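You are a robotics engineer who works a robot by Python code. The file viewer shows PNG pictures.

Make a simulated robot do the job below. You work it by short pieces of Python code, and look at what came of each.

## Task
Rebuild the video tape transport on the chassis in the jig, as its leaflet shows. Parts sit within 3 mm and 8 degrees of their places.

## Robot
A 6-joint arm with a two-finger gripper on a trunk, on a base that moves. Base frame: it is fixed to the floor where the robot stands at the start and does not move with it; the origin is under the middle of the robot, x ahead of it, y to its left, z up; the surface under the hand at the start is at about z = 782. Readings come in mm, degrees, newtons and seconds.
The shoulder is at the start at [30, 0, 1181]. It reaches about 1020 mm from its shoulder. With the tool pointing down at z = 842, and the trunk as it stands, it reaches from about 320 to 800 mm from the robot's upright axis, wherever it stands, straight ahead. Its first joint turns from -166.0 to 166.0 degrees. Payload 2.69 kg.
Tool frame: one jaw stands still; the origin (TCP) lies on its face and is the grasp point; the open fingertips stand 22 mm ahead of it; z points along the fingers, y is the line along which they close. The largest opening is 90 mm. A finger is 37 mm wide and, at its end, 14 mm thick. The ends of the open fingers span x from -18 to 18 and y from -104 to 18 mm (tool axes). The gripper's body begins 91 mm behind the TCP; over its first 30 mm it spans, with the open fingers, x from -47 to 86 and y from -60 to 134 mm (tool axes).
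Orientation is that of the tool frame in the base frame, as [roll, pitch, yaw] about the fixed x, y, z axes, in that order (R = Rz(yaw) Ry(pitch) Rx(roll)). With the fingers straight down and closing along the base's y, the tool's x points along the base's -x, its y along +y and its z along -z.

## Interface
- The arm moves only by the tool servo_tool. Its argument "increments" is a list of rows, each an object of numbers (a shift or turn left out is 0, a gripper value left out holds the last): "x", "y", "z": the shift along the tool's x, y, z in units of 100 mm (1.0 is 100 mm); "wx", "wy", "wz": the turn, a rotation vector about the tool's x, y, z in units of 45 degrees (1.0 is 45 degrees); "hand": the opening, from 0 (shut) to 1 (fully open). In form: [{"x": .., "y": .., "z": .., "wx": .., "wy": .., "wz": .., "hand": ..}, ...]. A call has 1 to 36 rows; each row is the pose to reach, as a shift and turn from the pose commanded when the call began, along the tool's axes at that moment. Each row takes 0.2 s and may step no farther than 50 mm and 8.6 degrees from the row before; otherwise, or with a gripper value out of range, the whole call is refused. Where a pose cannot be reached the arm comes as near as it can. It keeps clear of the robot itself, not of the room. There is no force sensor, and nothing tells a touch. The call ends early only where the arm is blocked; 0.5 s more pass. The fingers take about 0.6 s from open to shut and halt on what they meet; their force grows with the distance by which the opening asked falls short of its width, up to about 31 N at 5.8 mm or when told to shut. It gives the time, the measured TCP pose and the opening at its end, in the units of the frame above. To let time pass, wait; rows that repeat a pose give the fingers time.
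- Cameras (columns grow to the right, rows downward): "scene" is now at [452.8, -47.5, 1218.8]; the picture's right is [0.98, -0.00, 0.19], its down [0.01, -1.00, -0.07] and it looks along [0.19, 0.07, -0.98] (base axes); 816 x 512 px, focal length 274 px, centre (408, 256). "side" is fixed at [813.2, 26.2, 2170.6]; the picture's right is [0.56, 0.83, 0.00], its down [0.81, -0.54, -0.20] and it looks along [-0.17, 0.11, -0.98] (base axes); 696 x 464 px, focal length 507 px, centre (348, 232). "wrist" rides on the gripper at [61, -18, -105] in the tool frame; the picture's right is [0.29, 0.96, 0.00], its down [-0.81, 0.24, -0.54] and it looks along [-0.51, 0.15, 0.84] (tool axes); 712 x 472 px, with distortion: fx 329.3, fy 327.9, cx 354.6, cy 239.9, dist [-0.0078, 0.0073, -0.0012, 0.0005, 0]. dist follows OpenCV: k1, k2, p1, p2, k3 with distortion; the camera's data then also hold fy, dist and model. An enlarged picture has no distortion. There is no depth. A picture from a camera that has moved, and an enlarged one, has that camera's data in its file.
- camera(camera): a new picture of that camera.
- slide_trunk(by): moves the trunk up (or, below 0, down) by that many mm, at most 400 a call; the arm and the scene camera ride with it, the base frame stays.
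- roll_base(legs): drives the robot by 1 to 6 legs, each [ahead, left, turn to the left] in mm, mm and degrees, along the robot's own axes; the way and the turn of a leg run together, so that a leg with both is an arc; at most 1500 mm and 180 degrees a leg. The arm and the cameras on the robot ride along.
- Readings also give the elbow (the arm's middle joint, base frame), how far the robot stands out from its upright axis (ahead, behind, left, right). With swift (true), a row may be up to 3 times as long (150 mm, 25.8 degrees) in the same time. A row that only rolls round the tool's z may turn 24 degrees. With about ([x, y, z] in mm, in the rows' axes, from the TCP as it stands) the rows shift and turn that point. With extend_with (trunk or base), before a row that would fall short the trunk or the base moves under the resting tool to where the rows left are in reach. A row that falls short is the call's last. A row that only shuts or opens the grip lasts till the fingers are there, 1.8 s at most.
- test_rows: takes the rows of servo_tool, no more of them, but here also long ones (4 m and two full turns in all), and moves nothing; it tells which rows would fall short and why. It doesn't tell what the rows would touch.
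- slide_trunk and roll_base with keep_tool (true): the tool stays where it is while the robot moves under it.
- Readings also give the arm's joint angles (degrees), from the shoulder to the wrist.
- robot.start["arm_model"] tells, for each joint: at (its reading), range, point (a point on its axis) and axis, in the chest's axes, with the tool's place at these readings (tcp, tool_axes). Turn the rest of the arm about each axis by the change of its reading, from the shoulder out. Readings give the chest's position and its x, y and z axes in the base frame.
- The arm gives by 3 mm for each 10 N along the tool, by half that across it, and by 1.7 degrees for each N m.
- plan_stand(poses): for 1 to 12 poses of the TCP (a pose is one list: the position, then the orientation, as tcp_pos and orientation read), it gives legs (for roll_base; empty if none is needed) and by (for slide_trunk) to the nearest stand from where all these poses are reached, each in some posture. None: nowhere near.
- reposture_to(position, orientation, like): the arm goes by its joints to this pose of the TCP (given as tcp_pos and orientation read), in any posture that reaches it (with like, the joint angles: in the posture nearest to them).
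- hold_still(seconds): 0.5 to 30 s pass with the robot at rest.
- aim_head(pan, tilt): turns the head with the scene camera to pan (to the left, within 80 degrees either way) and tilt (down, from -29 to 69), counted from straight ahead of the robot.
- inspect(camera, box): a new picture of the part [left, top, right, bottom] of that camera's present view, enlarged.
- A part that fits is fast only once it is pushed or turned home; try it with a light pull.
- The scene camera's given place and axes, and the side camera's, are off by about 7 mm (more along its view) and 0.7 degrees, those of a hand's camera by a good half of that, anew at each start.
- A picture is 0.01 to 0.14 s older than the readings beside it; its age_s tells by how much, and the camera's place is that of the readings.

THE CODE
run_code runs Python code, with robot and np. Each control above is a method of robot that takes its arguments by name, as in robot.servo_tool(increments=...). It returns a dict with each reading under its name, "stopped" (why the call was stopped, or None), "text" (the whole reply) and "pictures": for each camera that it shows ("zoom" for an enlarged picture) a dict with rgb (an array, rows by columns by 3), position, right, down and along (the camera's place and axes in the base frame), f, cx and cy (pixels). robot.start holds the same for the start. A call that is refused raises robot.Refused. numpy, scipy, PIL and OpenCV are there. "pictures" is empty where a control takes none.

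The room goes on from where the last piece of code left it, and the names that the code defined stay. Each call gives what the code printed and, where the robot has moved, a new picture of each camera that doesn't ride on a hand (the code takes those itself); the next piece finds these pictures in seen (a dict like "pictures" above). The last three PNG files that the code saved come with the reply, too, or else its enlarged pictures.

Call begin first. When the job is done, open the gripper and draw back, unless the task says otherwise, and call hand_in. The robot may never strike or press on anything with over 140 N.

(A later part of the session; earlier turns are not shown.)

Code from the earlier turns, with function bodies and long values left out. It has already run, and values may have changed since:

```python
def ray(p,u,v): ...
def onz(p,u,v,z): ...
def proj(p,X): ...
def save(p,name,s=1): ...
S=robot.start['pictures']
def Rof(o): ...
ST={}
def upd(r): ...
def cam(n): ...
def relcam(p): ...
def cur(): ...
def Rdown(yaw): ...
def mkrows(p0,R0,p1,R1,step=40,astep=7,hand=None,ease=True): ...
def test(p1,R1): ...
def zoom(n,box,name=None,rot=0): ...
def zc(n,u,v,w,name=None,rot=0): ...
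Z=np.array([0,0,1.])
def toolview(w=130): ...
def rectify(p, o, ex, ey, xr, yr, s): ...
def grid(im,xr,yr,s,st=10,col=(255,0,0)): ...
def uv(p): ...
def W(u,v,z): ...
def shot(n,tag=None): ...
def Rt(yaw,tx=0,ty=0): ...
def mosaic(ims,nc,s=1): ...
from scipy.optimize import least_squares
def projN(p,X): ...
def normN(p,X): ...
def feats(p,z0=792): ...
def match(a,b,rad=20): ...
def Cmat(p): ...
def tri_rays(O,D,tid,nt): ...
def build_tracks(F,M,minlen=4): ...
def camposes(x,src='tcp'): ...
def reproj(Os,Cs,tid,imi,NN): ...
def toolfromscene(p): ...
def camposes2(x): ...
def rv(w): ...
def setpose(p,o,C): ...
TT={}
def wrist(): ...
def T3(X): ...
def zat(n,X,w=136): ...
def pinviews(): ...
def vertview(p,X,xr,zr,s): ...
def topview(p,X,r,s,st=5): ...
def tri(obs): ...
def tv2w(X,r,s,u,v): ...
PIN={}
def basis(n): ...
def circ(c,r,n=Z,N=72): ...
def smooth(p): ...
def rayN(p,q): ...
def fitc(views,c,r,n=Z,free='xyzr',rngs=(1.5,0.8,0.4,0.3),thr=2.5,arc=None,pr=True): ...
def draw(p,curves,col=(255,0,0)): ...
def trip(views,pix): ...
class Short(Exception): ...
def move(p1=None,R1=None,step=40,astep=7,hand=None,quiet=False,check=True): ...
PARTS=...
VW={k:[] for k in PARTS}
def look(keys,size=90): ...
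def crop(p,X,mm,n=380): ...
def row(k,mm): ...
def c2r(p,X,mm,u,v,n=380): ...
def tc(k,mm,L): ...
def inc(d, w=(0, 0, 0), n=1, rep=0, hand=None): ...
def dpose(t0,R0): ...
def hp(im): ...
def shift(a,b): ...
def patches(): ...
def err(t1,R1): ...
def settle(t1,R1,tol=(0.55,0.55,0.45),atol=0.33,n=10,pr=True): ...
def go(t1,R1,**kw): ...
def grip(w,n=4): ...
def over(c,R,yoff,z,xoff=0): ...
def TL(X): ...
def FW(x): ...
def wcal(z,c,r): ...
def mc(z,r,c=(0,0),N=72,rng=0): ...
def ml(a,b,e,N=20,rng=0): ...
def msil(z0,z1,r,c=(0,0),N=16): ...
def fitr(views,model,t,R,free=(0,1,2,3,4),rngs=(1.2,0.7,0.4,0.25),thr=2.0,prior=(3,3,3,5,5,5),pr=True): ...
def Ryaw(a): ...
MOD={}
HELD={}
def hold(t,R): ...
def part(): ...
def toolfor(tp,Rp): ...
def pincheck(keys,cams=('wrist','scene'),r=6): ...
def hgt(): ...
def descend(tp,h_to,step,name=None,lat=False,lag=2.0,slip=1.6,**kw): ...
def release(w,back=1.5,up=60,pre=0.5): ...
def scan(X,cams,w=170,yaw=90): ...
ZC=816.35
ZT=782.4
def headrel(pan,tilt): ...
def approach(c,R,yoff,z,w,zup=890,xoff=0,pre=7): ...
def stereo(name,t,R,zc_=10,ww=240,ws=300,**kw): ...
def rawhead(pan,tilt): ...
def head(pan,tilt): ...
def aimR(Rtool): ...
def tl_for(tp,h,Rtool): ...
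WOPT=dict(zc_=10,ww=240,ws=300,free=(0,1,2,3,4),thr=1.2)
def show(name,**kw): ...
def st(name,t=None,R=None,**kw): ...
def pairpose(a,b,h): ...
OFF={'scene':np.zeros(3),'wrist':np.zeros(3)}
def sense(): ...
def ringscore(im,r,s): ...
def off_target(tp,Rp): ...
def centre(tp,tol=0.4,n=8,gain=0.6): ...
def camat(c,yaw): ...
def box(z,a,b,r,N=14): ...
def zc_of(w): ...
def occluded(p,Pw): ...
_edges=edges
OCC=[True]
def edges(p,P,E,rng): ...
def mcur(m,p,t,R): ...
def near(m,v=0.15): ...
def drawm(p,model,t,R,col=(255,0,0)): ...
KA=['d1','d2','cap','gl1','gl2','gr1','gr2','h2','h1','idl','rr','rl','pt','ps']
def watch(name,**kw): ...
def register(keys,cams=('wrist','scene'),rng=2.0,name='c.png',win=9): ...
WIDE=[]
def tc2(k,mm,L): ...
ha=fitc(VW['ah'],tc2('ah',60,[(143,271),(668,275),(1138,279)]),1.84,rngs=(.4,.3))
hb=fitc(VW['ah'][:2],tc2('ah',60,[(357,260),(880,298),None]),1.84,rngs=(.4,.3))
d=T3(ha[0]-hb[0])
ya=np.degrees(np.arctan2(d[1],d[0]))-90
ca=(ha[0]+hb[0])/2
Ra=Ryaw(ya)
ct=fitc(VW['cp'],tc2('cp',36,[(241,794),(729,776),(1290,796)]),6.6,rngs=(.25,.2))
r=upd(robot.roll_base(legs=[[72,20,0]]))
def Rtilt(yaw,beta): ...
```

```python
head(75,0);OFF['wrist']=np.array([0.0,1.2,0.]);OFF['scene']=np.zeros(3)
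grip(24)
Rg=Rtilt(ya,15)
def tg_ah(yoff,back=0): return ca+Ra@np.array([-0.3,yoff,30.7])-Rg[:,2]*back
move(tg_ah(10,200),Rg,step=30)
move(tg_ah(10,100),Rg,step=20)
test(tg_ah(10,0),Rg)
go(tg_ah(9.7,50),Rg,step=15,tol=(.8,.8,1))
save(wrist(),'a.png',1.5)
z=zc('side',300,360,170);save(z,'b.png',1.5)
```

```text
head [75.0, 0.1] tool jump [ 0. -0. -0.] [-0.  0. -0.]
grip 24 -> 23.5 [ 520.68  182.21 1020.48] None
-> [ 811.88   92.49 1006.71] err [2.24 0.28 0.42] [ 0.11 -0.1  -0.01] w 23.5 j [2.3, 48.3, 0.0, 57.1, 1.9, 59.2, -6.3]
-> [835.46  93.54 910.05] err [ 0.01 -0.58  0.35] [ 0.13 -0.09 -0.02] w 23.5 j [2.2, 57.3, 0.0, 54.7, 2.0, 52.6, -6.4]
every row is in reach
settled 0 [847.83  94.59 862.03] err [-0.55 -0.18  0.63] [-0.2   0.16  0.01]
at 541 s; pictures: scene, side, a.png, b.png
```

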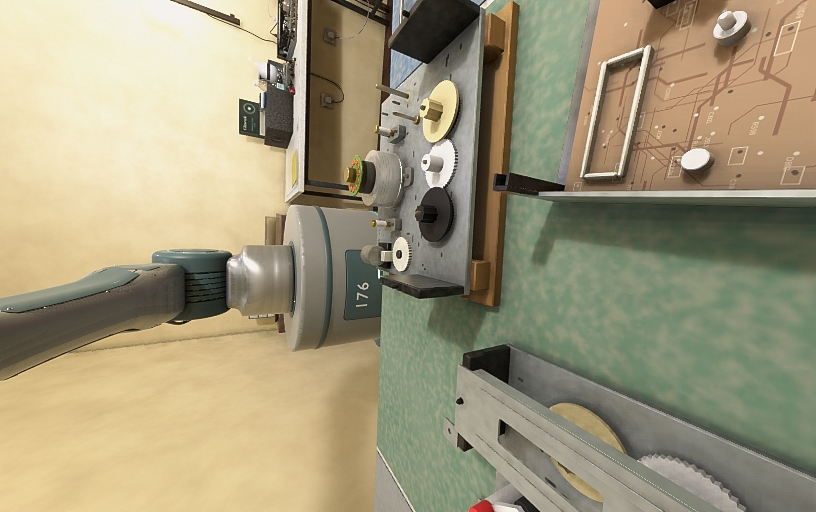

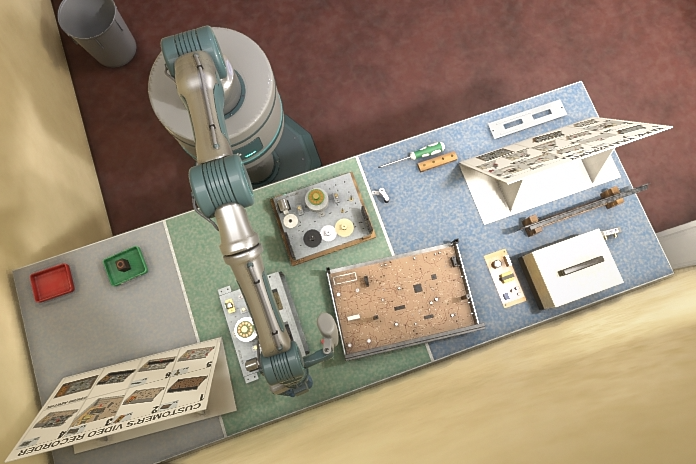

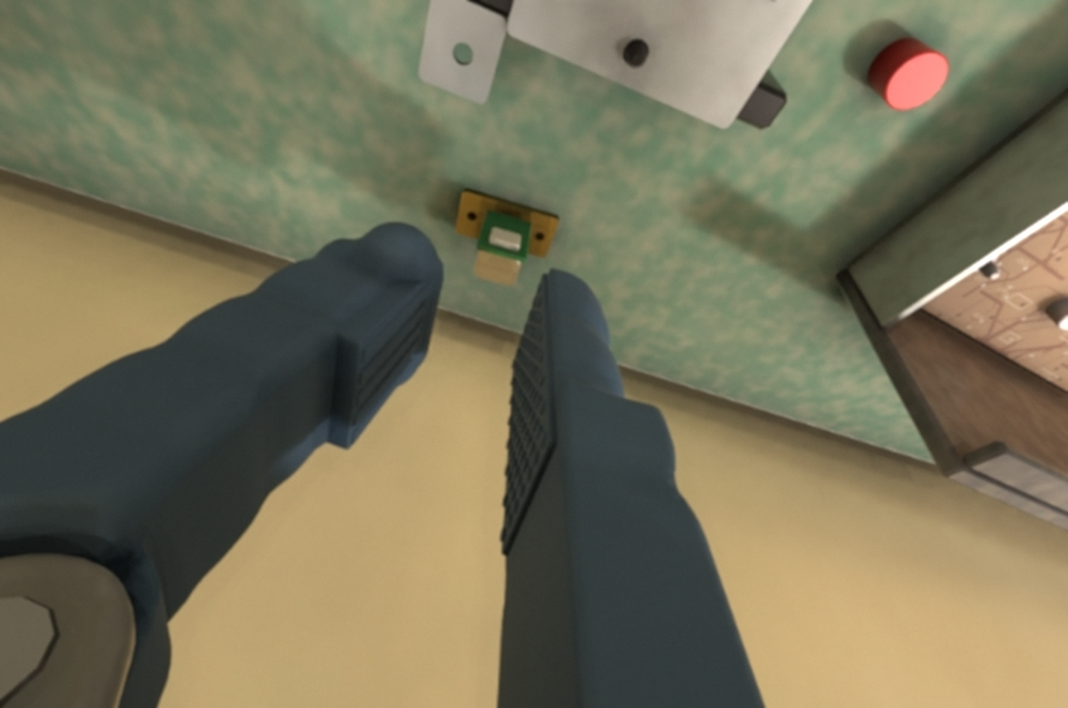

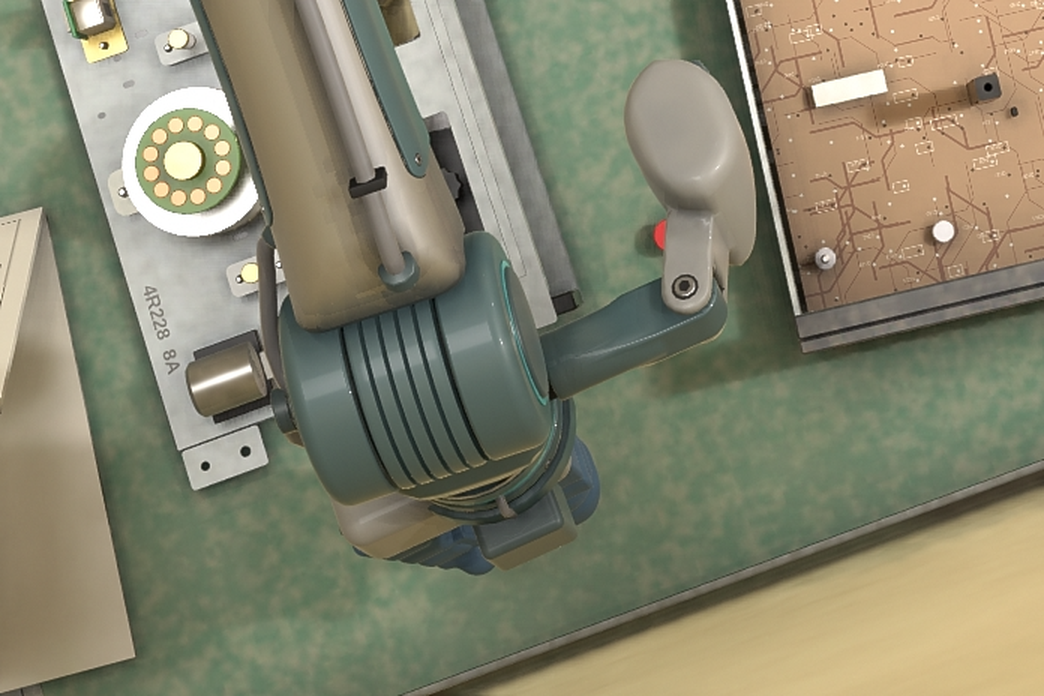

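```python
def fitline(views,m,t,R,dirs,rngs=(.8,.5,.3)):
    # shift one model line along the given part axes to fit the pictures
    m=dict(m);dirs=np.array(dirs,float)
    for rng in rngs:
        obs=[]
        for p in views:
            Pw=t+m['P']@R.T;q,g=_edges(p,Pw,m['E']@R.T,rng);ok=g>2;tg=projN(p,Pw+0.1*m['T']@R.T)-projN(p,Pw);tg/=np.linalg.norm(tg,axis=1,keepdims=True);obs.append((p,Pw[ok],q[ok],np.c_[-tg[:,1],tg[:,0]][ok]))
        s=least_squares(lambda x:np.concatenate([((projN(p,P+R@(x@dirs))-q)*n).sum(1) for p,P,q,n in obs]+[x*0.3]),np.zeros(len(dirs)),loss='cauchy',f_scale=0.5);m['P']=m['P']+s.x@dirs
    print(m['P'][0],m['P'][-1]);return m
zw=zat('wrist',ca+15*Z,110)
base=[mc(3,1.84,(0,13),24),mc(3,1.84,(0,-13),24)]+box(3,9,18,2)+[ml((-9,-16,0),(-9,16,0),(-1,0,0),28)]
t,R=fitr([zw],base,ca,Ra,free=(0,1,5),rngs=(1,.6,.3));print(T3(t-ca))
OFF['wrist']=OFF['wrist']-TT['R'].T@(t-ca);sense();zw=zat('wrist',ca+15*Z,110);print(OFF)
pl=fitline([zw]+VW['ah'][:2],ml((-6.6,8.1,8),(-6.6,8.1,27),(0,1,0)),ca,Ra,[(0,1,0)])
pr_=fitline([zw]+VW['ah'][:2],ml((-6.6,-8.1,8),(-6.6,-8.1,27),(0,-1,0)),ca,Ra,[(0,1,0)])
pb=fitline([zw]+VW['ah'],ml((-6.6,-7,6),(-6.6,7,6),(-0.7,0,-0.7)),ca,Ra,[(1,0,0),(0,0,1)])
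pt_=fitline([zw]+VW['ah'],ml((-5.0,-6,29),(-5.0,6,29),(0.7,0,0.7)),ca,Ra,[(1,0,0),(0,0,1)])
bt=fitline([zw]+VW['ah'],ml((7.4,-4,27),(7.4,4,27),(0.7,0,0.7)),ca,Ra,[(1,0,0),(0,0,1)])
MOD['ah']=base+[pl,pr_,pb,pt_,bt]
save(mosaic([drawm(p,MOD['ah'],ca,Ra) for p in (zw,VW['ah'][1])],2),'b.png')
```

```text
fit [863.1   86.31 782.4 ] tilt(u,v) [0. 0.] yaw 4.16 | tool [ 6.25 -9.13 80.75] n [24, 24, 28, 28, 13, 13, 28] inl 1.00
[0.8  0.24 0.  ]
{'scene': array([0., 0., 0.]), 'wrist': array([ 0.79,  1.02, -0.21])}
[-6.6   8.05  8.  ] [-6.6   8.05 27.  ]
[-6.6  -8.48  8.  ] [-6.6  -8.48 27.  ]
[-6.85 -7.    6.44] [-6.85  7.    6.44]
[-5.04 -6.   29.3 ] [-5.04  6.   29.3 ]
[ 7.57 -4.   26.63] [ 7.57  4.   26.63]
at 541 s; pictures: b.png
```

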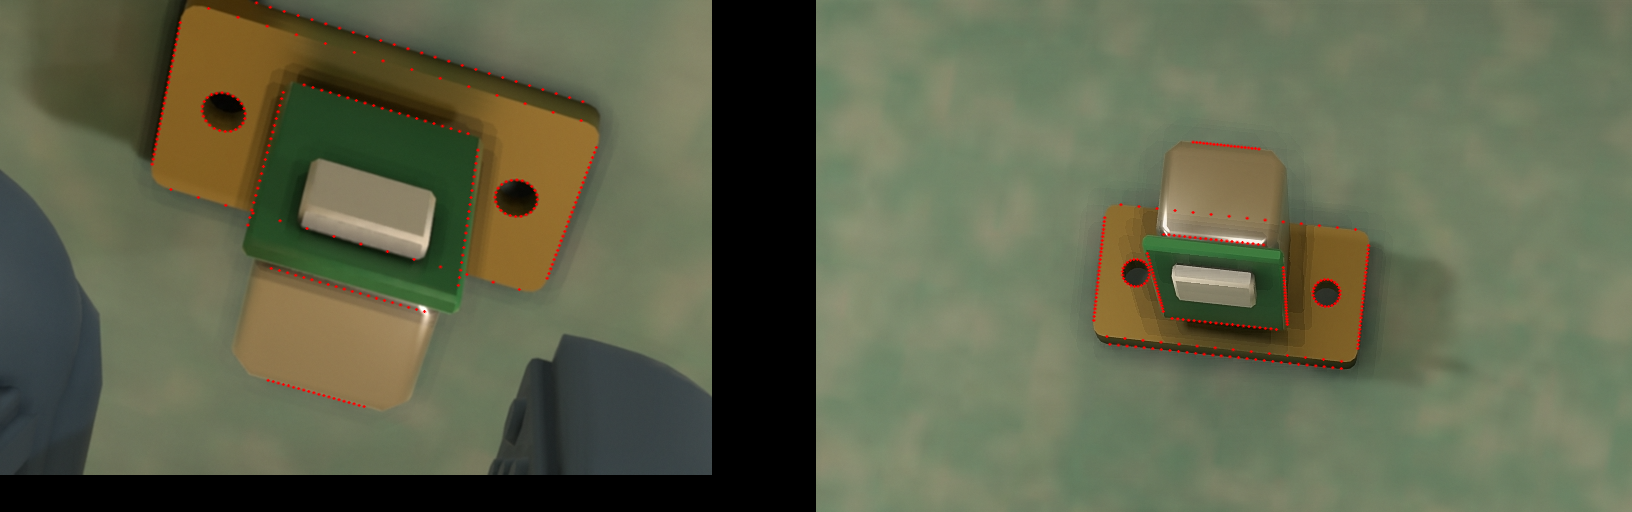

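```python
MOD['ah']=base+[ml((-6.5,8.45,8),(-6.5,8.45,27),(0,1,0)),ml((-6.5,-8.45,8),(-6.5,-8.45,27),(0,-1,0)),pb,pt_,bt]
go(tg_ah(10,22),Rg,step=10,tol=(.6,.6,1))
go(tg_ah(9.7,0)-0.5*Z,Rg,step=6)
WOPT.update(zc_=14,ww=170,ws=0,prior=(3,3,1,5,5,5),rngs=(.9,.5,.3),thr=1.5)
t,R=st('ah',ca,Ra);print(T3(t-ca))
```

```text
settled 3 [855.54  95.26 833.67] err [-0.04 -0.34 -0.68] [-0.2   0.15  0.01]
settled 5 [861.71  96.2  812.63] err [0.43 0.48 0.03] [-0.13 -0.18 -0.01]
fit [862.59  86.08 782.34] tilt(u,v) [-1.33 -0.12] yaw 4.07 | tool [  7.81 -10.08  29.3 ] n [0, 15, 0, 2, 2, 11, 28, 20, 16, 20, 20, 20] inl 0.86
[ 0.3   0.01 -0.06]
at 547 s; pictures: scene, side, a.png
```

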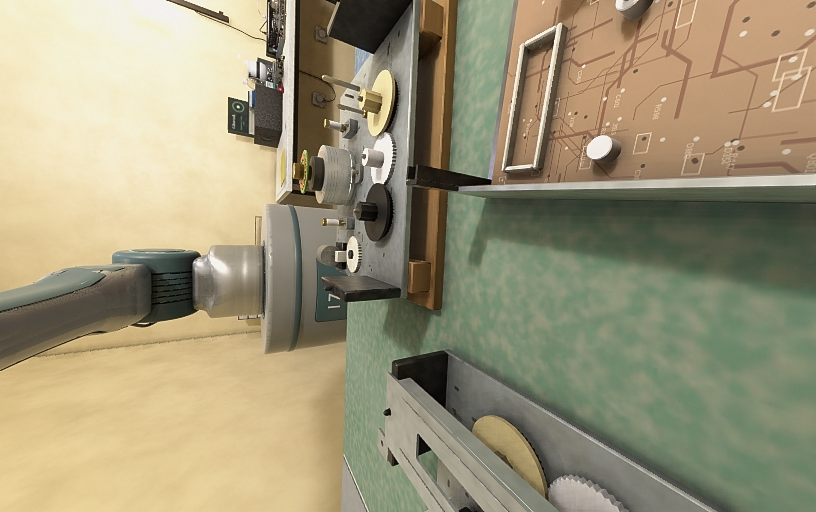

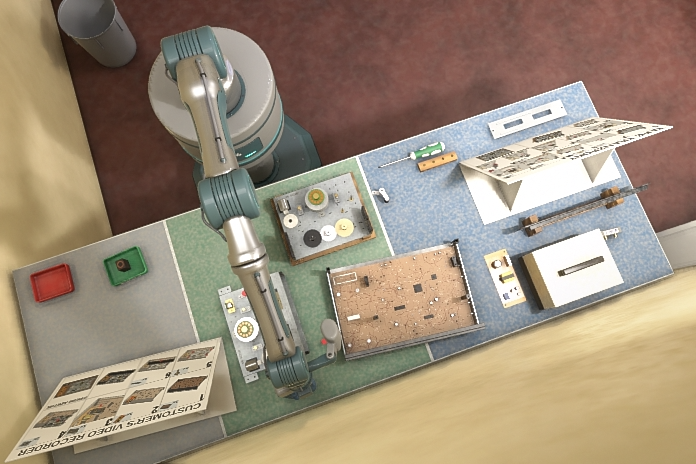

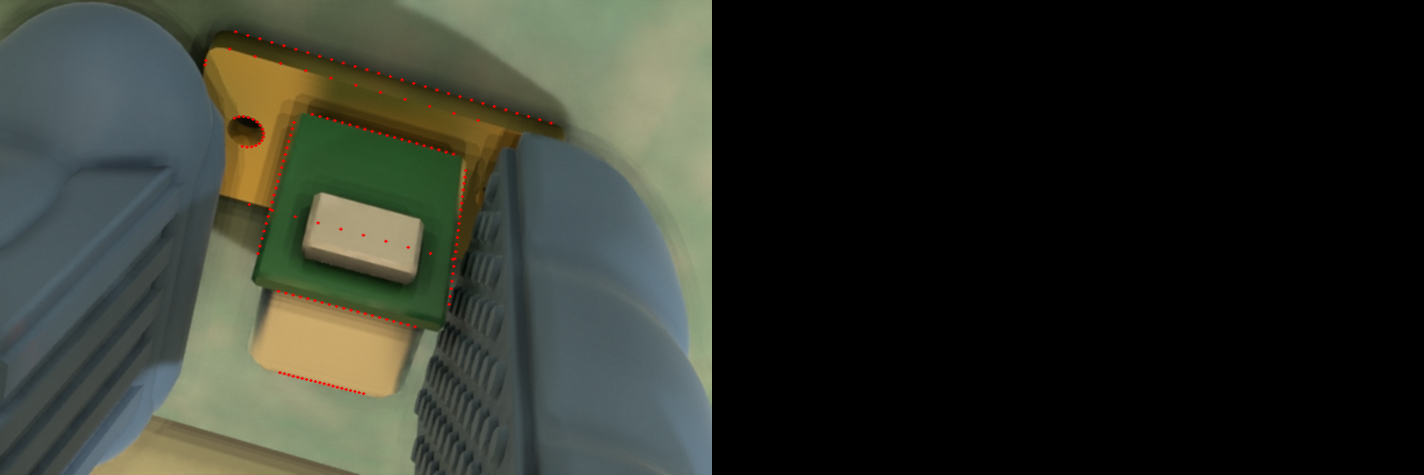

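```python
MOD['ah']=[base[0],base[1],base[4],base[5][0] if False else base[5],base[6],base[2],base[3]][:0]+base[:2]+[base[2],base[3],base[5],base[6],ml((-6.5,8.3,8),(-6.5,8.3,27),(0,1,0)),ml((-6.5,-8.3,8),(-6.5,-8.3,27),(0,-1,0)),pb,pt_,bt]
go(tg_ah(8.0,0)-0.5*Z,Rg,step=2)
t,R=st('ah',ca,Ra);print(T3(t-ca))
for w in (20,16.8,12.5): grip(w,3)
t,R=st('ah');print(T3(t-ca))
inc([0,0,8],n=4);upd(robot.hold_still(seconds=1));sense();st('ah');print(ST['gripper_width'])
```

```text
settled 0 [860.88  94.55 812.29] err [-0.53  0.53 -0.31] [-0.13 -0.16 -0.  ]
fit [862.45  86.05 782.48] tilt(u,v) [-1.45 -0.59] yaw 4.33 | tool [ 6.9  -8.51 29.04] n [0, 24, 0, 3, 11, 22, 19, 18, 20, 20, 20] inl 0.82
[ 0.15 -0.01  0.08]
grip 20 -> 19.6 [861.46  94.22 812.72] None
grip 16.8 -> 16.8 [860.98  94.04 812.25] None
grip 12.5 -> 16.1 [860.92  94.57 812.69] None
fit [862.18  86.13 783.17] tilt(u,v) [-1.48  1.23] yaw 3.49 | tool [ 6.95 -8.46 28.71] n [0, 0, 0, 0, 10, 22, 11, 4, 20, 20, 20] inl 0.95
[-0.11  0.06  0.77]
fit [863.01  85.04 791.6 ] tilt(u,v) [-1.57  2.57] yaw 2.43 | tool [ 7.1  -8.77 28.43] n [0, 0, 0, 0, 10, 22, 5, 5, 20, 20, 20] inl 0.93
16.1
at 553 s; pictures: scene, side, a.png
```

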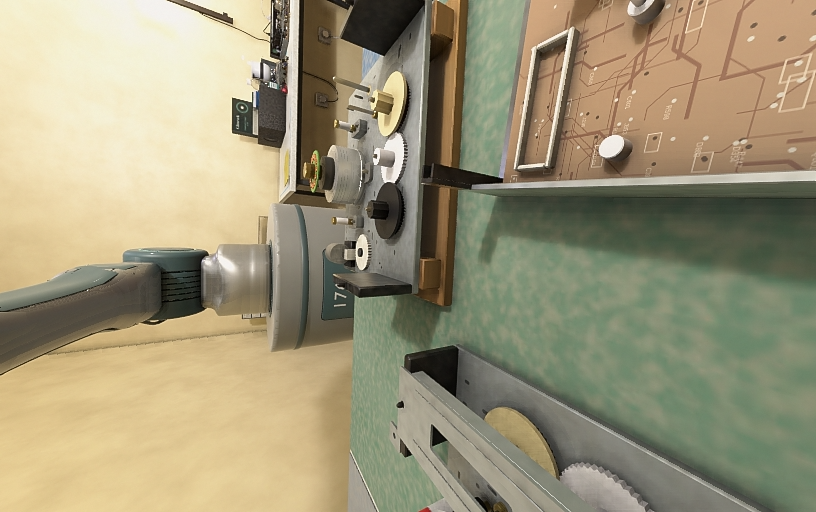

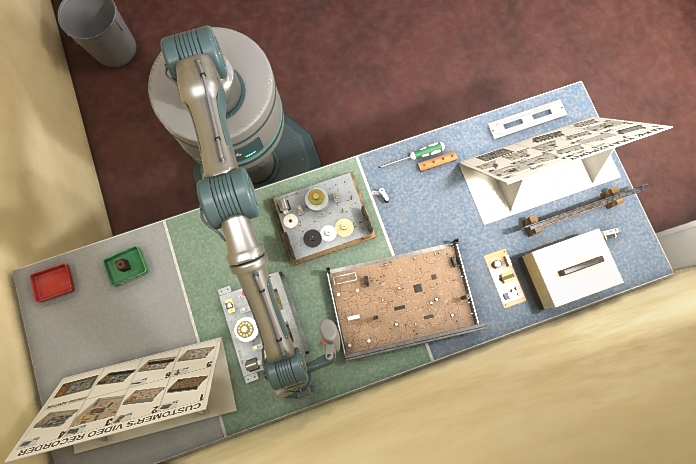

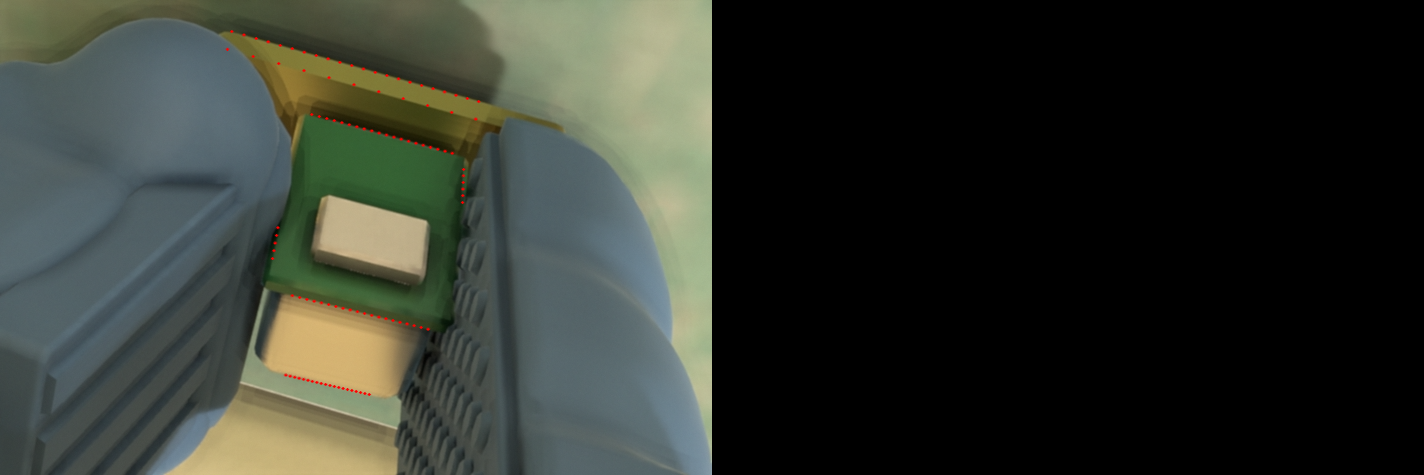

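```python
ex=[fitline([zw],ml((-8.6,s*5,21),(-8.6,s*5,25),(0,s,0),12),ca,Ra,[(0,1,0)]) for s in (1,-1)]
ex+=[fitline([zw],ml((-1,s*7.6,26),(5,s*7.6,26),(0,s,0),12),ca,Ra,[(0,1,0)]) for s in (1,-1)]
ex+=[fitline([zw]+VW['ah'],ml((-8.8,-4,20.3),(-8.8,4,20.3),(-.7,0,-.7),12),ca,Ra,[(1,0,0),(0,0,1)])]
MOD['ah']=MOD['ah']+ex
save(drawm(zw,MOD['ah'],ca,Ra),'b.png')
t=FW([6.95,-7.8,28.9]);t,R=st('ah',t,Ra,ww=140)
```

```text
[-8.6   5.02 21.  ] [-8.6   5.02 25.  ]
[-8.6  -5.04 21.  ] [-8.6  -5.04 25.  ]
[-1.    7.46 26.  ] [ 5.    7.46 26.  ]
[-1.   -7.33 26.  ] [ 5.   -7.33 26.  ]
[-9.04 -4.   19.45] [-9.04  4.   19.45]
fit [863.03  85.26 791.54] tilt(u,v) [-1.48  1.49] yaw 3.34 | tool [ 7.08 -8.55 28.5 ] n [0, 0, 0, 0, 10, 17, 7, 2, 20, 17, 20, 12, 12, 12, 12, 0] inl 0.87
at 553 s; pictures: b.png, a.png
```

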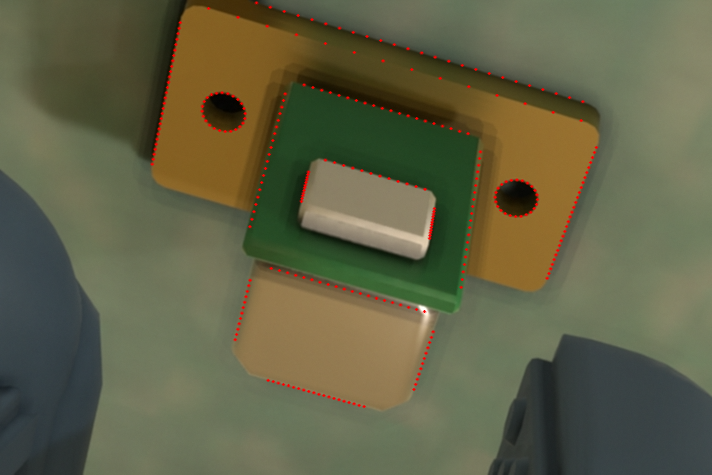

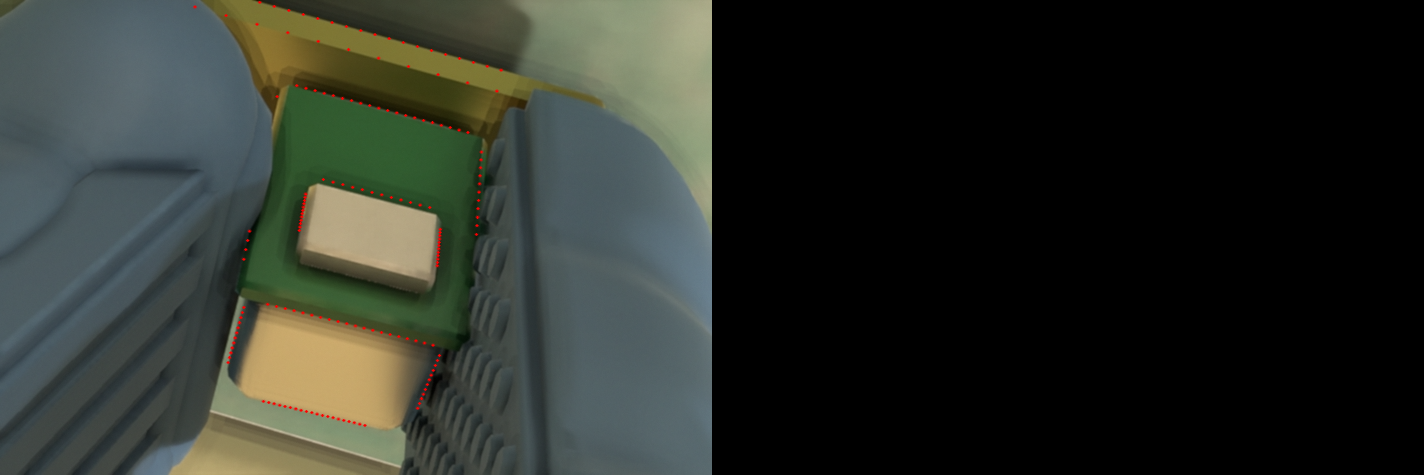

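```python
MOD['ah']=MOD['ah'][:-1]
t,R=st('ah',ww=160)
inc([0,0,10],n=2);inc(-TT['R'][:,2]*160,n=8)
move(W(620,200,1000),Rtilt(2,15),step=30,quiet=True)
def ahpose(h):
    c=(PIN['h1']+PIN['h2'])/2;c[2]=ZC+h;d=T3(PIN['h1']-PIN['h2']);return c,Ryaw(np.degrees(np.arctan2(d[1],d[0]))-90)
# remove the pitch bias seen while it stood on the table
HELD['R']=HELD['R']@rv([0,1.4,0])
move(W(500,330,990),Rtilt(0,15),step=30)
head(0,0)
move(*toolfor(*ahpose(100)),step=25)
go(*toolfor(*ahpose(30)),step=12,tol=(.6,.6,1))
register(KA,rng=2.5)
def outline(z,t,R):
    a=np.linspace(0,np.pi/2,6);L=[]
    for h in (0,3):
        for sx in(-1,1):
            for sy in(-1,1): L.append(t+np.c_[sx*(7+2*np.cos(a)),sy*(16+2*np.sin(a)),h+0*a]@R.T)
    return draw(z,L,(0,255,255))
t,R=st('ah',ww=170);off_target(*ahpose(30));save(outline(zat('wrist',t+5*Z,140),t,R),'b.png',1.5)
```

```text
fit [862.99  85.48 791.55] tilt(u,v) [-1.45  1.06] yaw 3.58 | tool [ 7.1  -8.33 28.48] n [0, 0, 0, 0, 10, 22, 9, 2, 20, 20, 20, 11, 12, 12, 12] inl 0.83
-> [500.15 331.08 990.14] err [0.15 1.08 0.14] [ 0.13  0.16 -0.03] w 16.1 j [-29.0, 15.5, 0.0, 116.3, -12.5, 35.6, 39.4]
head [0.1, 0.1] tool jump [-1.1   0.1   0.18] [-0.03 -0.03 -0.01]
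-> [382.73 359.33 944.01] err [-0.13  0.69 -1.84] [ 0.04 -0.2   0.07] w 16.1 j [-41.1, 11.0, 0.0, 132.4, -21.4, 25.8, 59.9]
settled 1 [382.89 358.54 876.46] err [ 0.03 -0.11  0.62] [-0.11 -0.04  0.01]
wrist camera shift [0.68 0.07 0.23] res 0.16 5
OFF {'scene': array([0., 0., 0.]), 'wrist': array([ 0.07,  1.09, -0.25])}
fit [384.34 350.63 847.04] tilt(u,v) [-1.45  0.46] yaw -0.23 | tool [ 6.23 -8.4  28.65] n [0, 0, 0, 0, 10, 21, 7, 2, 20, 20, 20, 12, 12, 10, 12] inl 0.89
part-target [ 0.94 -0.23] h 30.7 rot [-0.45 -1.45 -0.28]
at 567 s; pictures: scene, side, c.png, a.png, b.png
```

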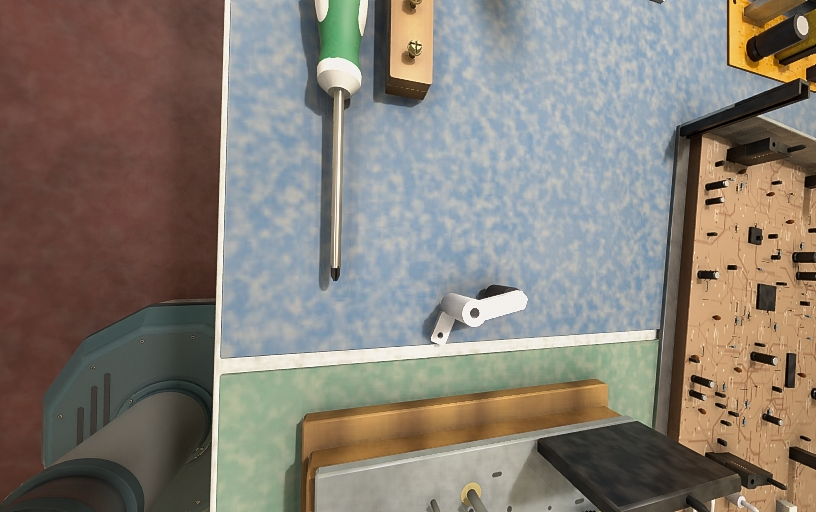

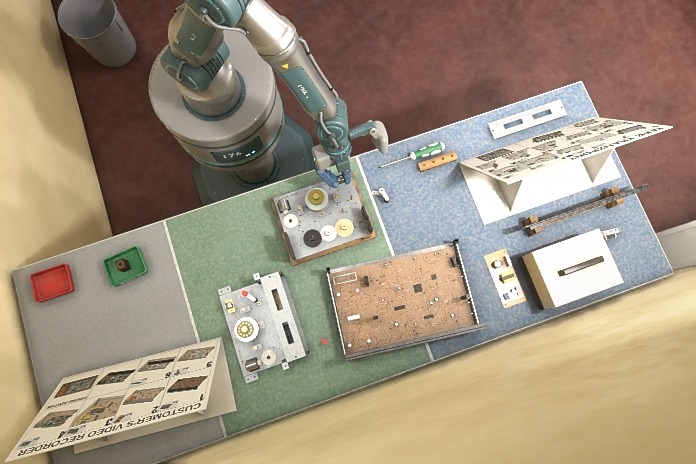

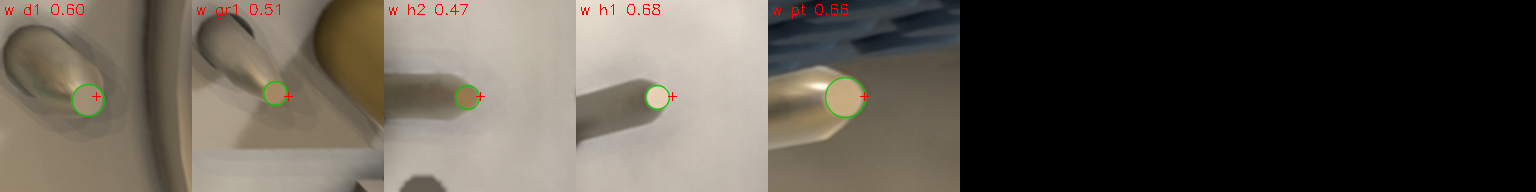

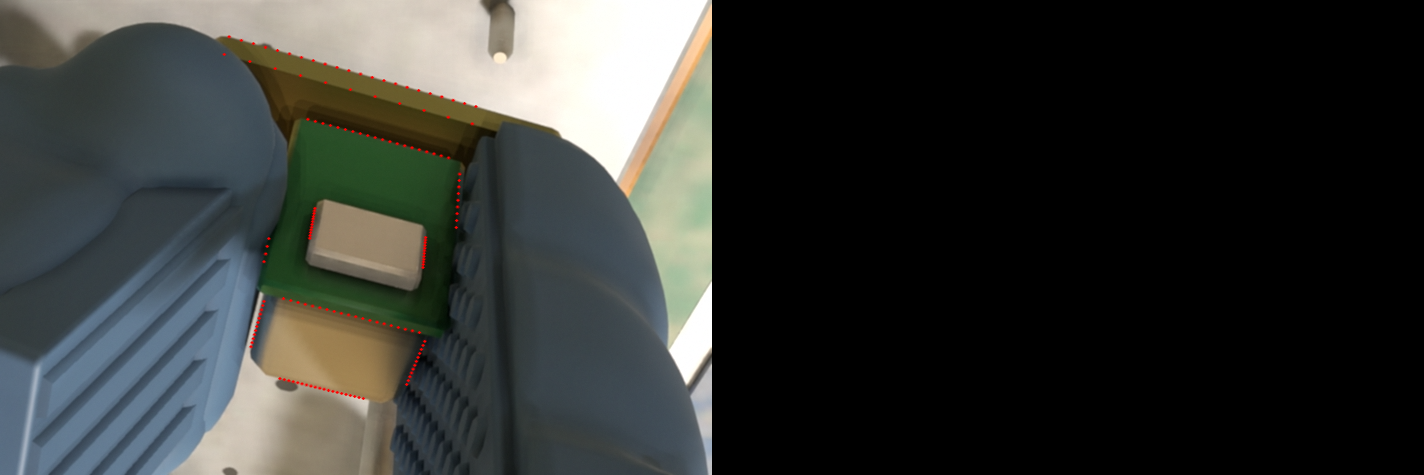

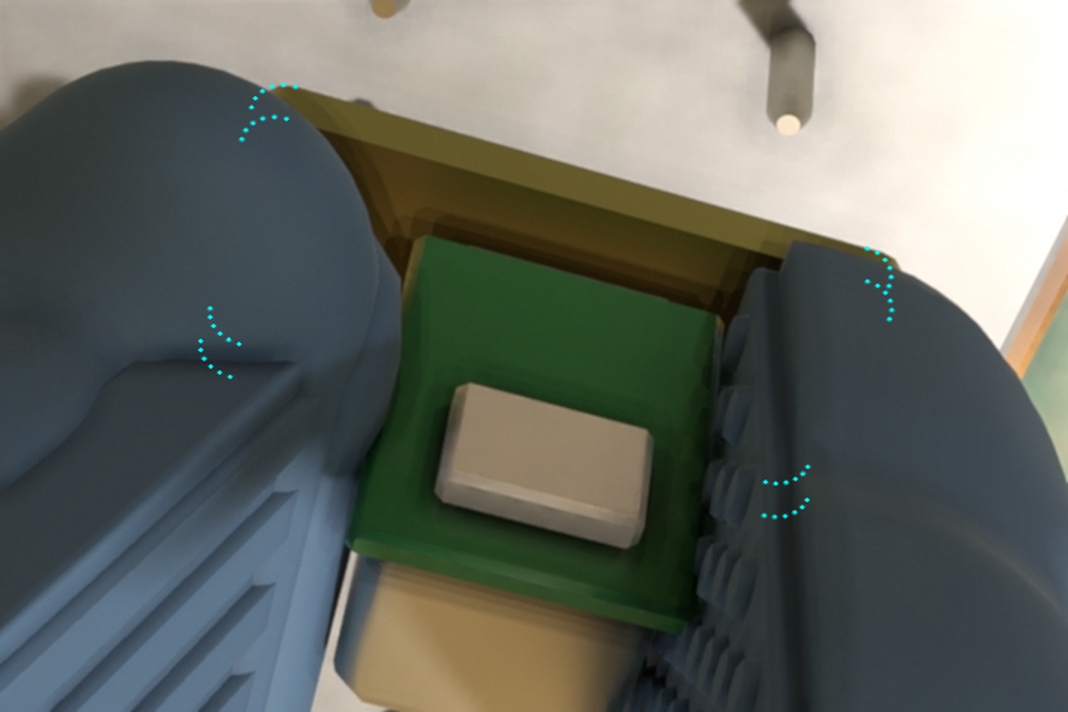

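```python
HELD['R']=HELD['R']@rv([0,1.4,0]);HELD['R']=HELD['R']@rv([0.8,0,0]);HELD['t']=HELD['t']+np.array([0,0.4,0])
go(*toolfor(*ahpose(17)),step=6,tol=(.6,.6,1))
o0=OFF['wrist'].copy();register(['h1','h2','d1','gl1','gr1','ps'],cams=('wrist',));HELD['t']=HELD['t']+OFF['wrist']-o0
tp,Rp=ahpose(0);off_target(tp,Rp)
descend(tp,11,3,None,lat=True);centre(tp,0.35)
WOPT['prior']=(1,1,1,3,3,3)
ok=descend(tp,5.5,1.1,'ah',lag=1.9,slip=1.5)
if ok: ok=descend(tp,2.0,1.2,'ah',lag=2.0,slip=1.5)
show('ah')
```

```text
settled 2 [381.58 358.62 863.34] err [-0.36  0.08  0.62] [-0.2  -0.01 -0.26]
wrist camera shift [-0.31  0.44  0.  ] res 0.0 1
OFF {'scene': array([0., 0., 0.]), 'wrist': array([ 0.37,  1.53, -0.33])}
part-target [-0.71  0.41] h 17.6 rot [-0.2  -0.01 -0.26]
h 14.3 lat -0.21 0.23 lag -1.1 w 16.1
h 12.5 lat -0.38 -0.89 lag -0.7 w 16.1
h 10.4 lat -0.47 -0.58 lag -0.6 w 16.1
centred 1 [0.26 0.31] h 9.9
h 9.7 lat 0.31 1.28 lag 0.9 w 16.1 inhand [-0.17 -0.3   0.16] tilt [-1.37  0.71]
h 8.1 lat -0.03 0.87 lag 0.4 w 16.1 inhand [-0.21 -0.27  0.22] tilt [-1.39  0.7 ]
h 7.0 lat -0.33 0.73 lag 0.3 w 16.1 inhand [-0.2  -0.97  0.23] tilt [-1.38  2.13]
h 5.8 lat -0.62 0.77 lag 0.4 w 16.1 inhand [-0.17 -2.38  0.2 ] tilt [-1.21  4.48]
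STOP
at 573 s; pictures: scene, side, c.png, a.png
```

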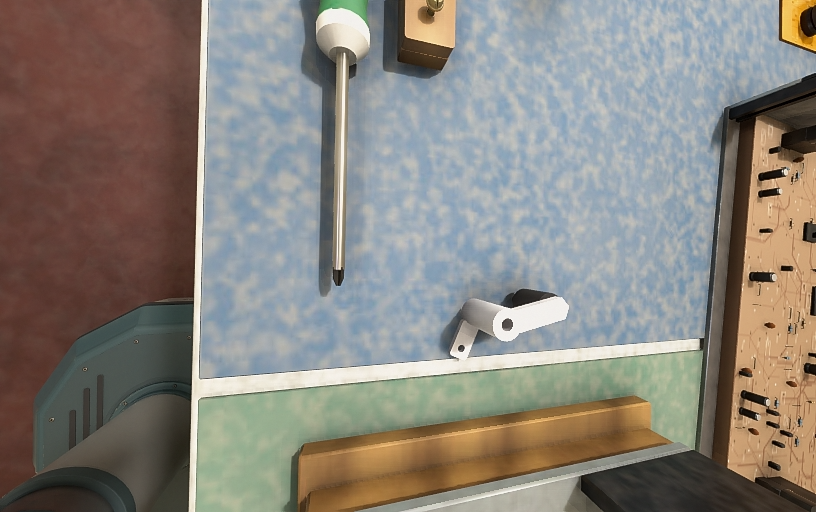

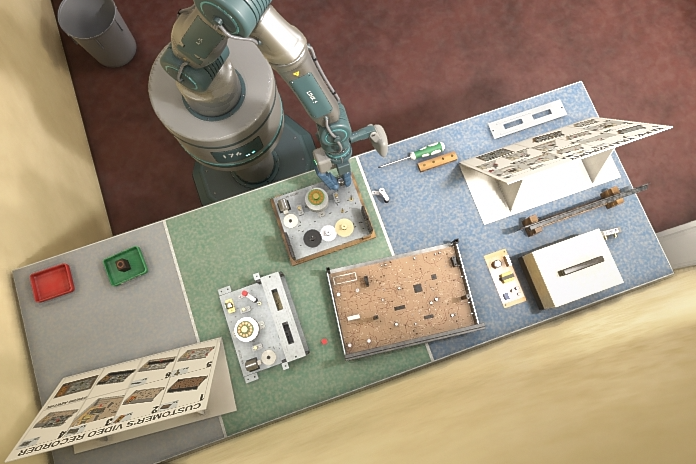

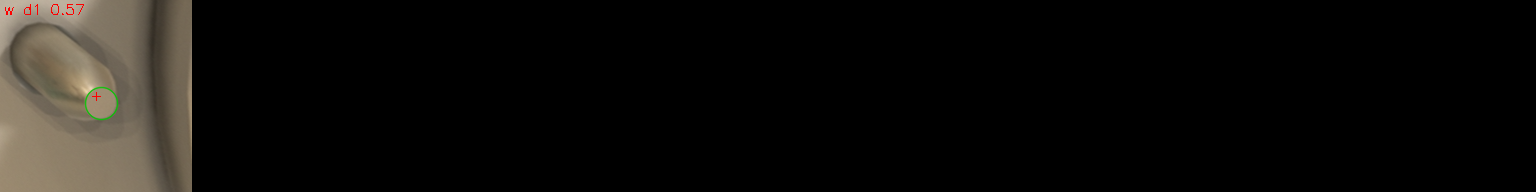

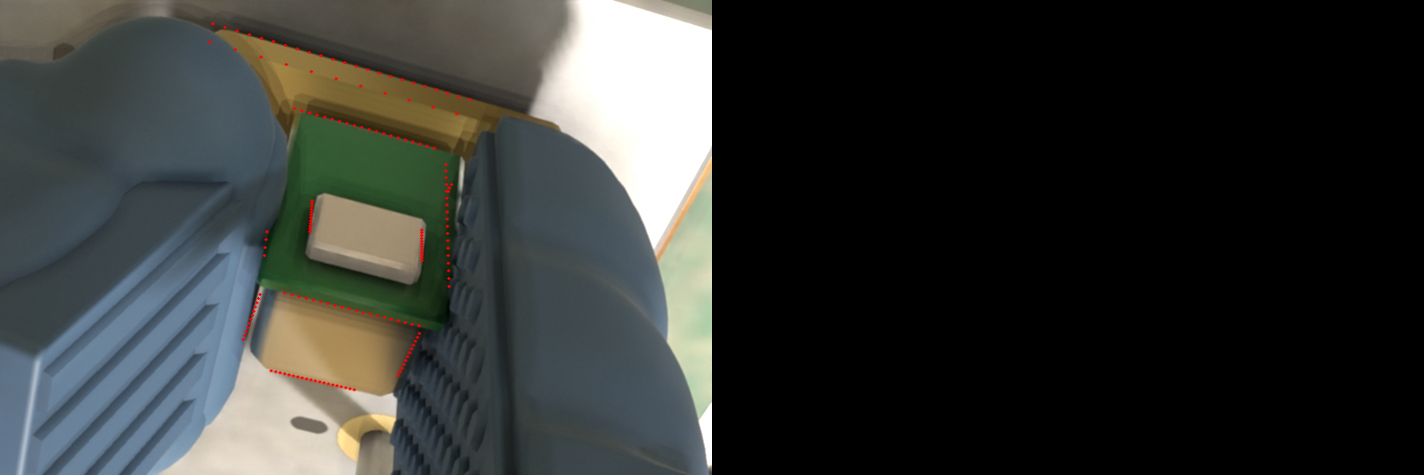

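```python
def refbox(X,w):
    c=proj(setpose(dict(S['wrist']),TT['wo'],TT['wC']),X);h=w*472/712;return [int(round(b)) for b in (c[0]-w/2,c[1]-h/2,c[0]+w/2,c[1]+h/2)]
def wbox(b): return robot.inspect(camera='wrist',box=b)['pictures']['zoom']['rgb']
bx=refbox(part()[0]+14*Z,170);ref=wbox(bx)
for i in range(4):
    z0=hgt();inc([0,0,-1.2]);cu=wbox(bx)
    print('h %.1f'%hgt(),T3(part()[0]-tp)[:2],'shift px',shift(ref[100:330,290:450],cu[100:330,290:450]),ST['gripper_width'])
    if hgt()<2.0: break
save(np.hstack([ref,cu]),'a.png')
```

```text
h 4.8 [-0.69  0.78] shift px (array([-0.01,  0.03], dtype=float32), 0.9989025991852666) 16.1
h 3.8 [-0.7   0.78] shift px (array([0.02, 0.04], dtype=float32), 0.9978470380172102) 16.1
h 2.2 [-0.11  0.77] shift px (array([0.21, 0.07], dtype=float32), 0.9947444537365022) 16.1
h 2.1 [-0.05  0.7 ] shift px (array([0.19, 0.1 ], dtype=float32), 0.9941991498518928) 16.1
at 575 s; pictures: scene, side, a.png
```

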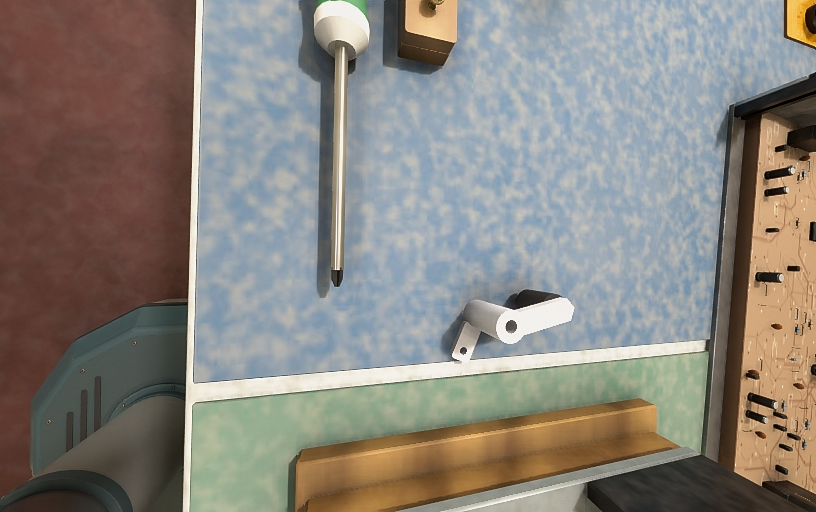

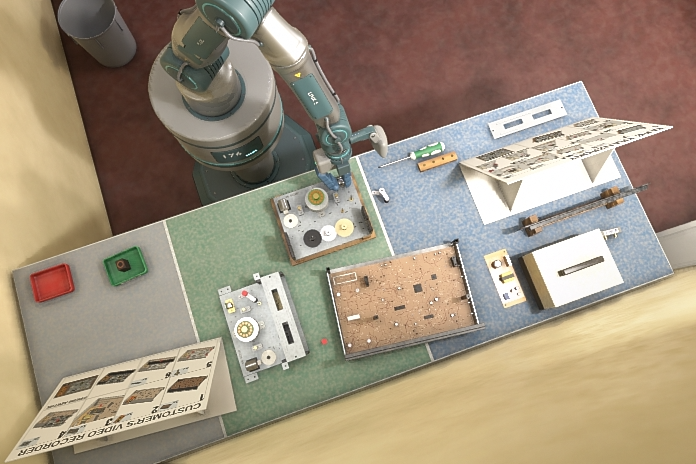

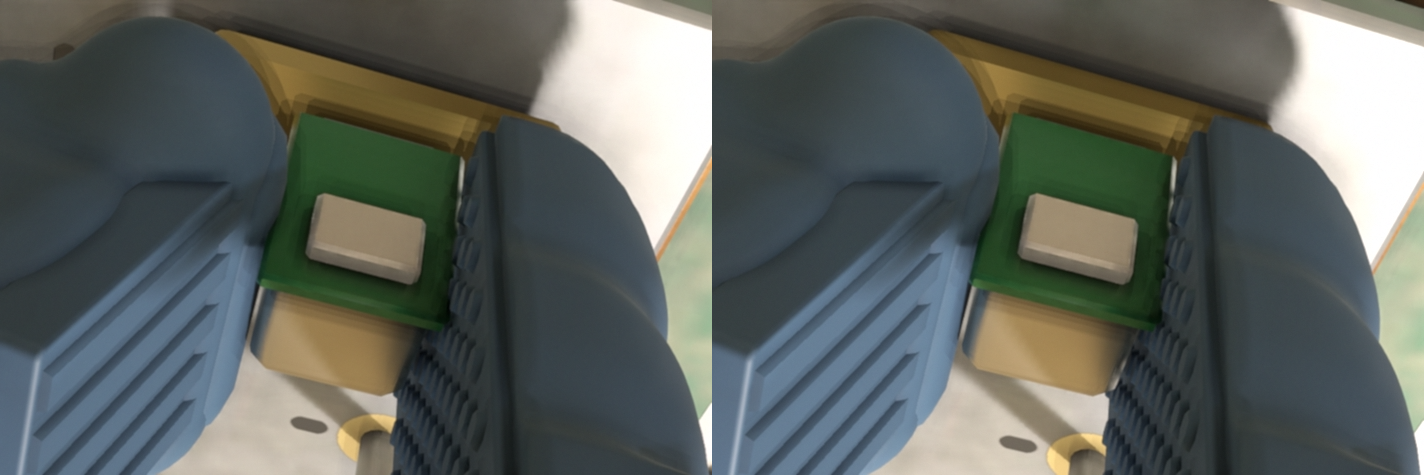

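```python
s=sense()
print(TT['t'],TT['R'])
print(T3(TT['t']))
import inspect as _i
```

```text
[460.8  250.1  847.78] [[-0.94  0.24  0.25]
 [ 0.24  0.97 -0.05]
 [-0.26  0.01 -0.97]]
[382.25 358.85 847.78]
at 575 s; pictures: none, as the robot has not moved
```

```python
grip(21.5,4)
inc(TT['R'][:,1]*1.2+Z*0.3)
print(T3(TT['t']))
w=wrist();save(w['rgb'],'a.png')
save(zat('wrist',W(387,351,ZC+15),300)['rgb'],'b.png')
save(zat('scene',W(387,351,ZC+15),136)['rgb'],'c.png')
```

```text
grip 21.5 -> 20.8 [382.15 359.18 847.78] None
[382.15 359.18 847.78]
at 577 s; pictures: scene, side, a.png, b.png, c.png
```

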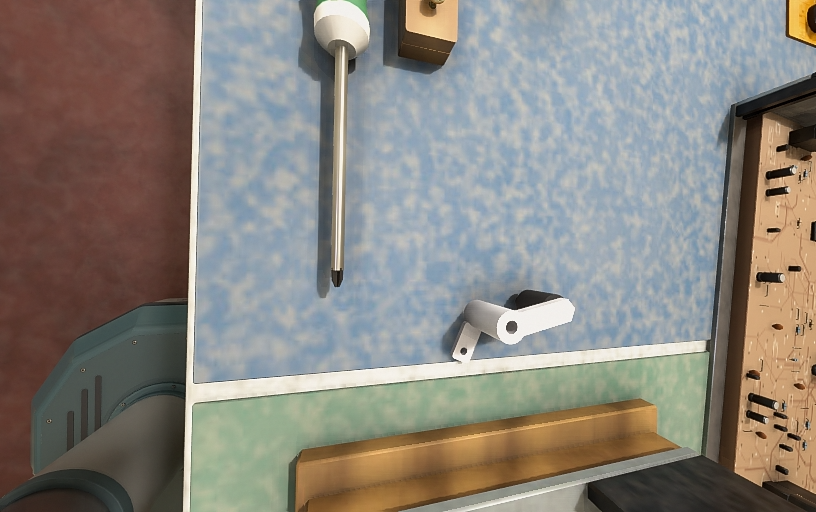

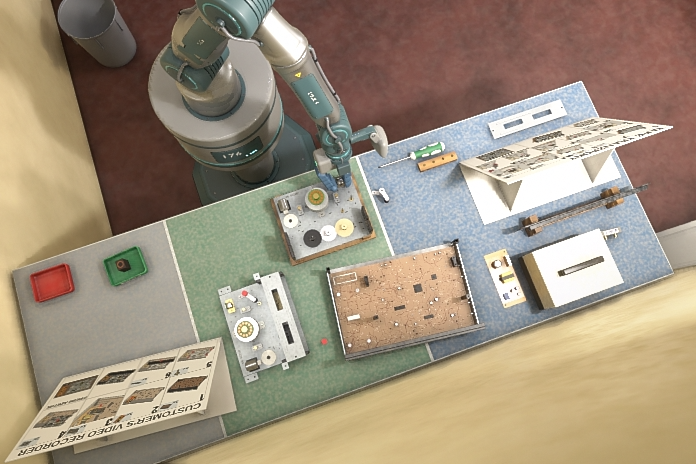

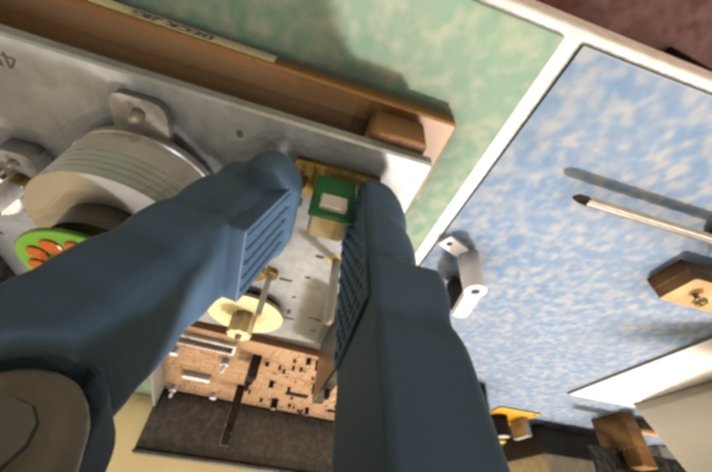

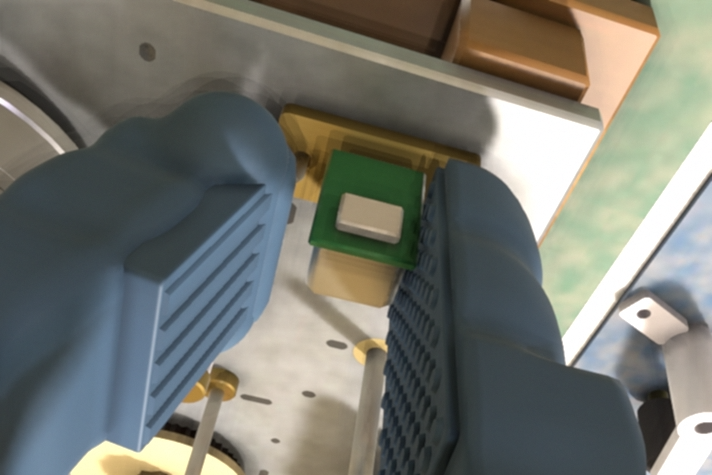

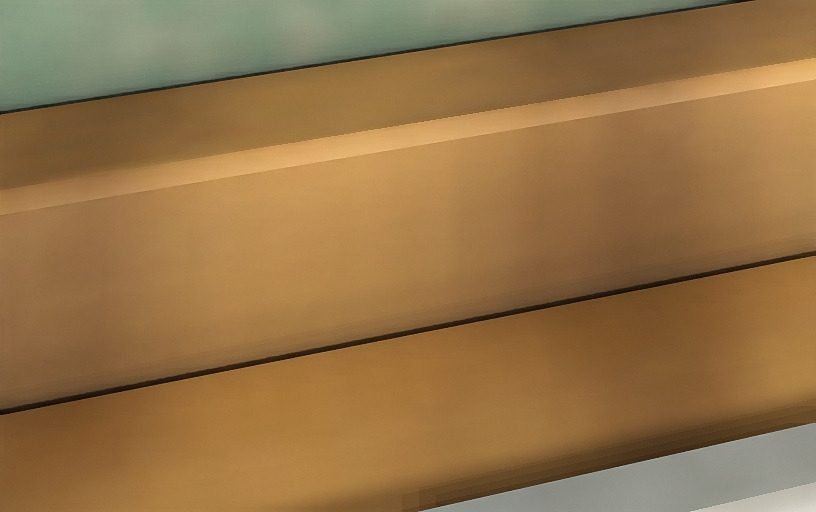

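```python
inc(TT['R'][:,1]*0.8+Z*1.5)
print(T3(TT['t']))
save(zat('wrist',W(387,351,ZC+15),200)['rgb'],'a.png')
inc(Z*4-TT['R'][:,2]*4,n=2);print(T3(TT['t']))
save(zat('wrist',W(387,351,ZC+15),200)['rgb'],'b.png')
```

```text
[382.07 361.48 848.58]
[380.78 361.02 856.25]
at 578 s; pictures: scene, side, a.png, b.png
```

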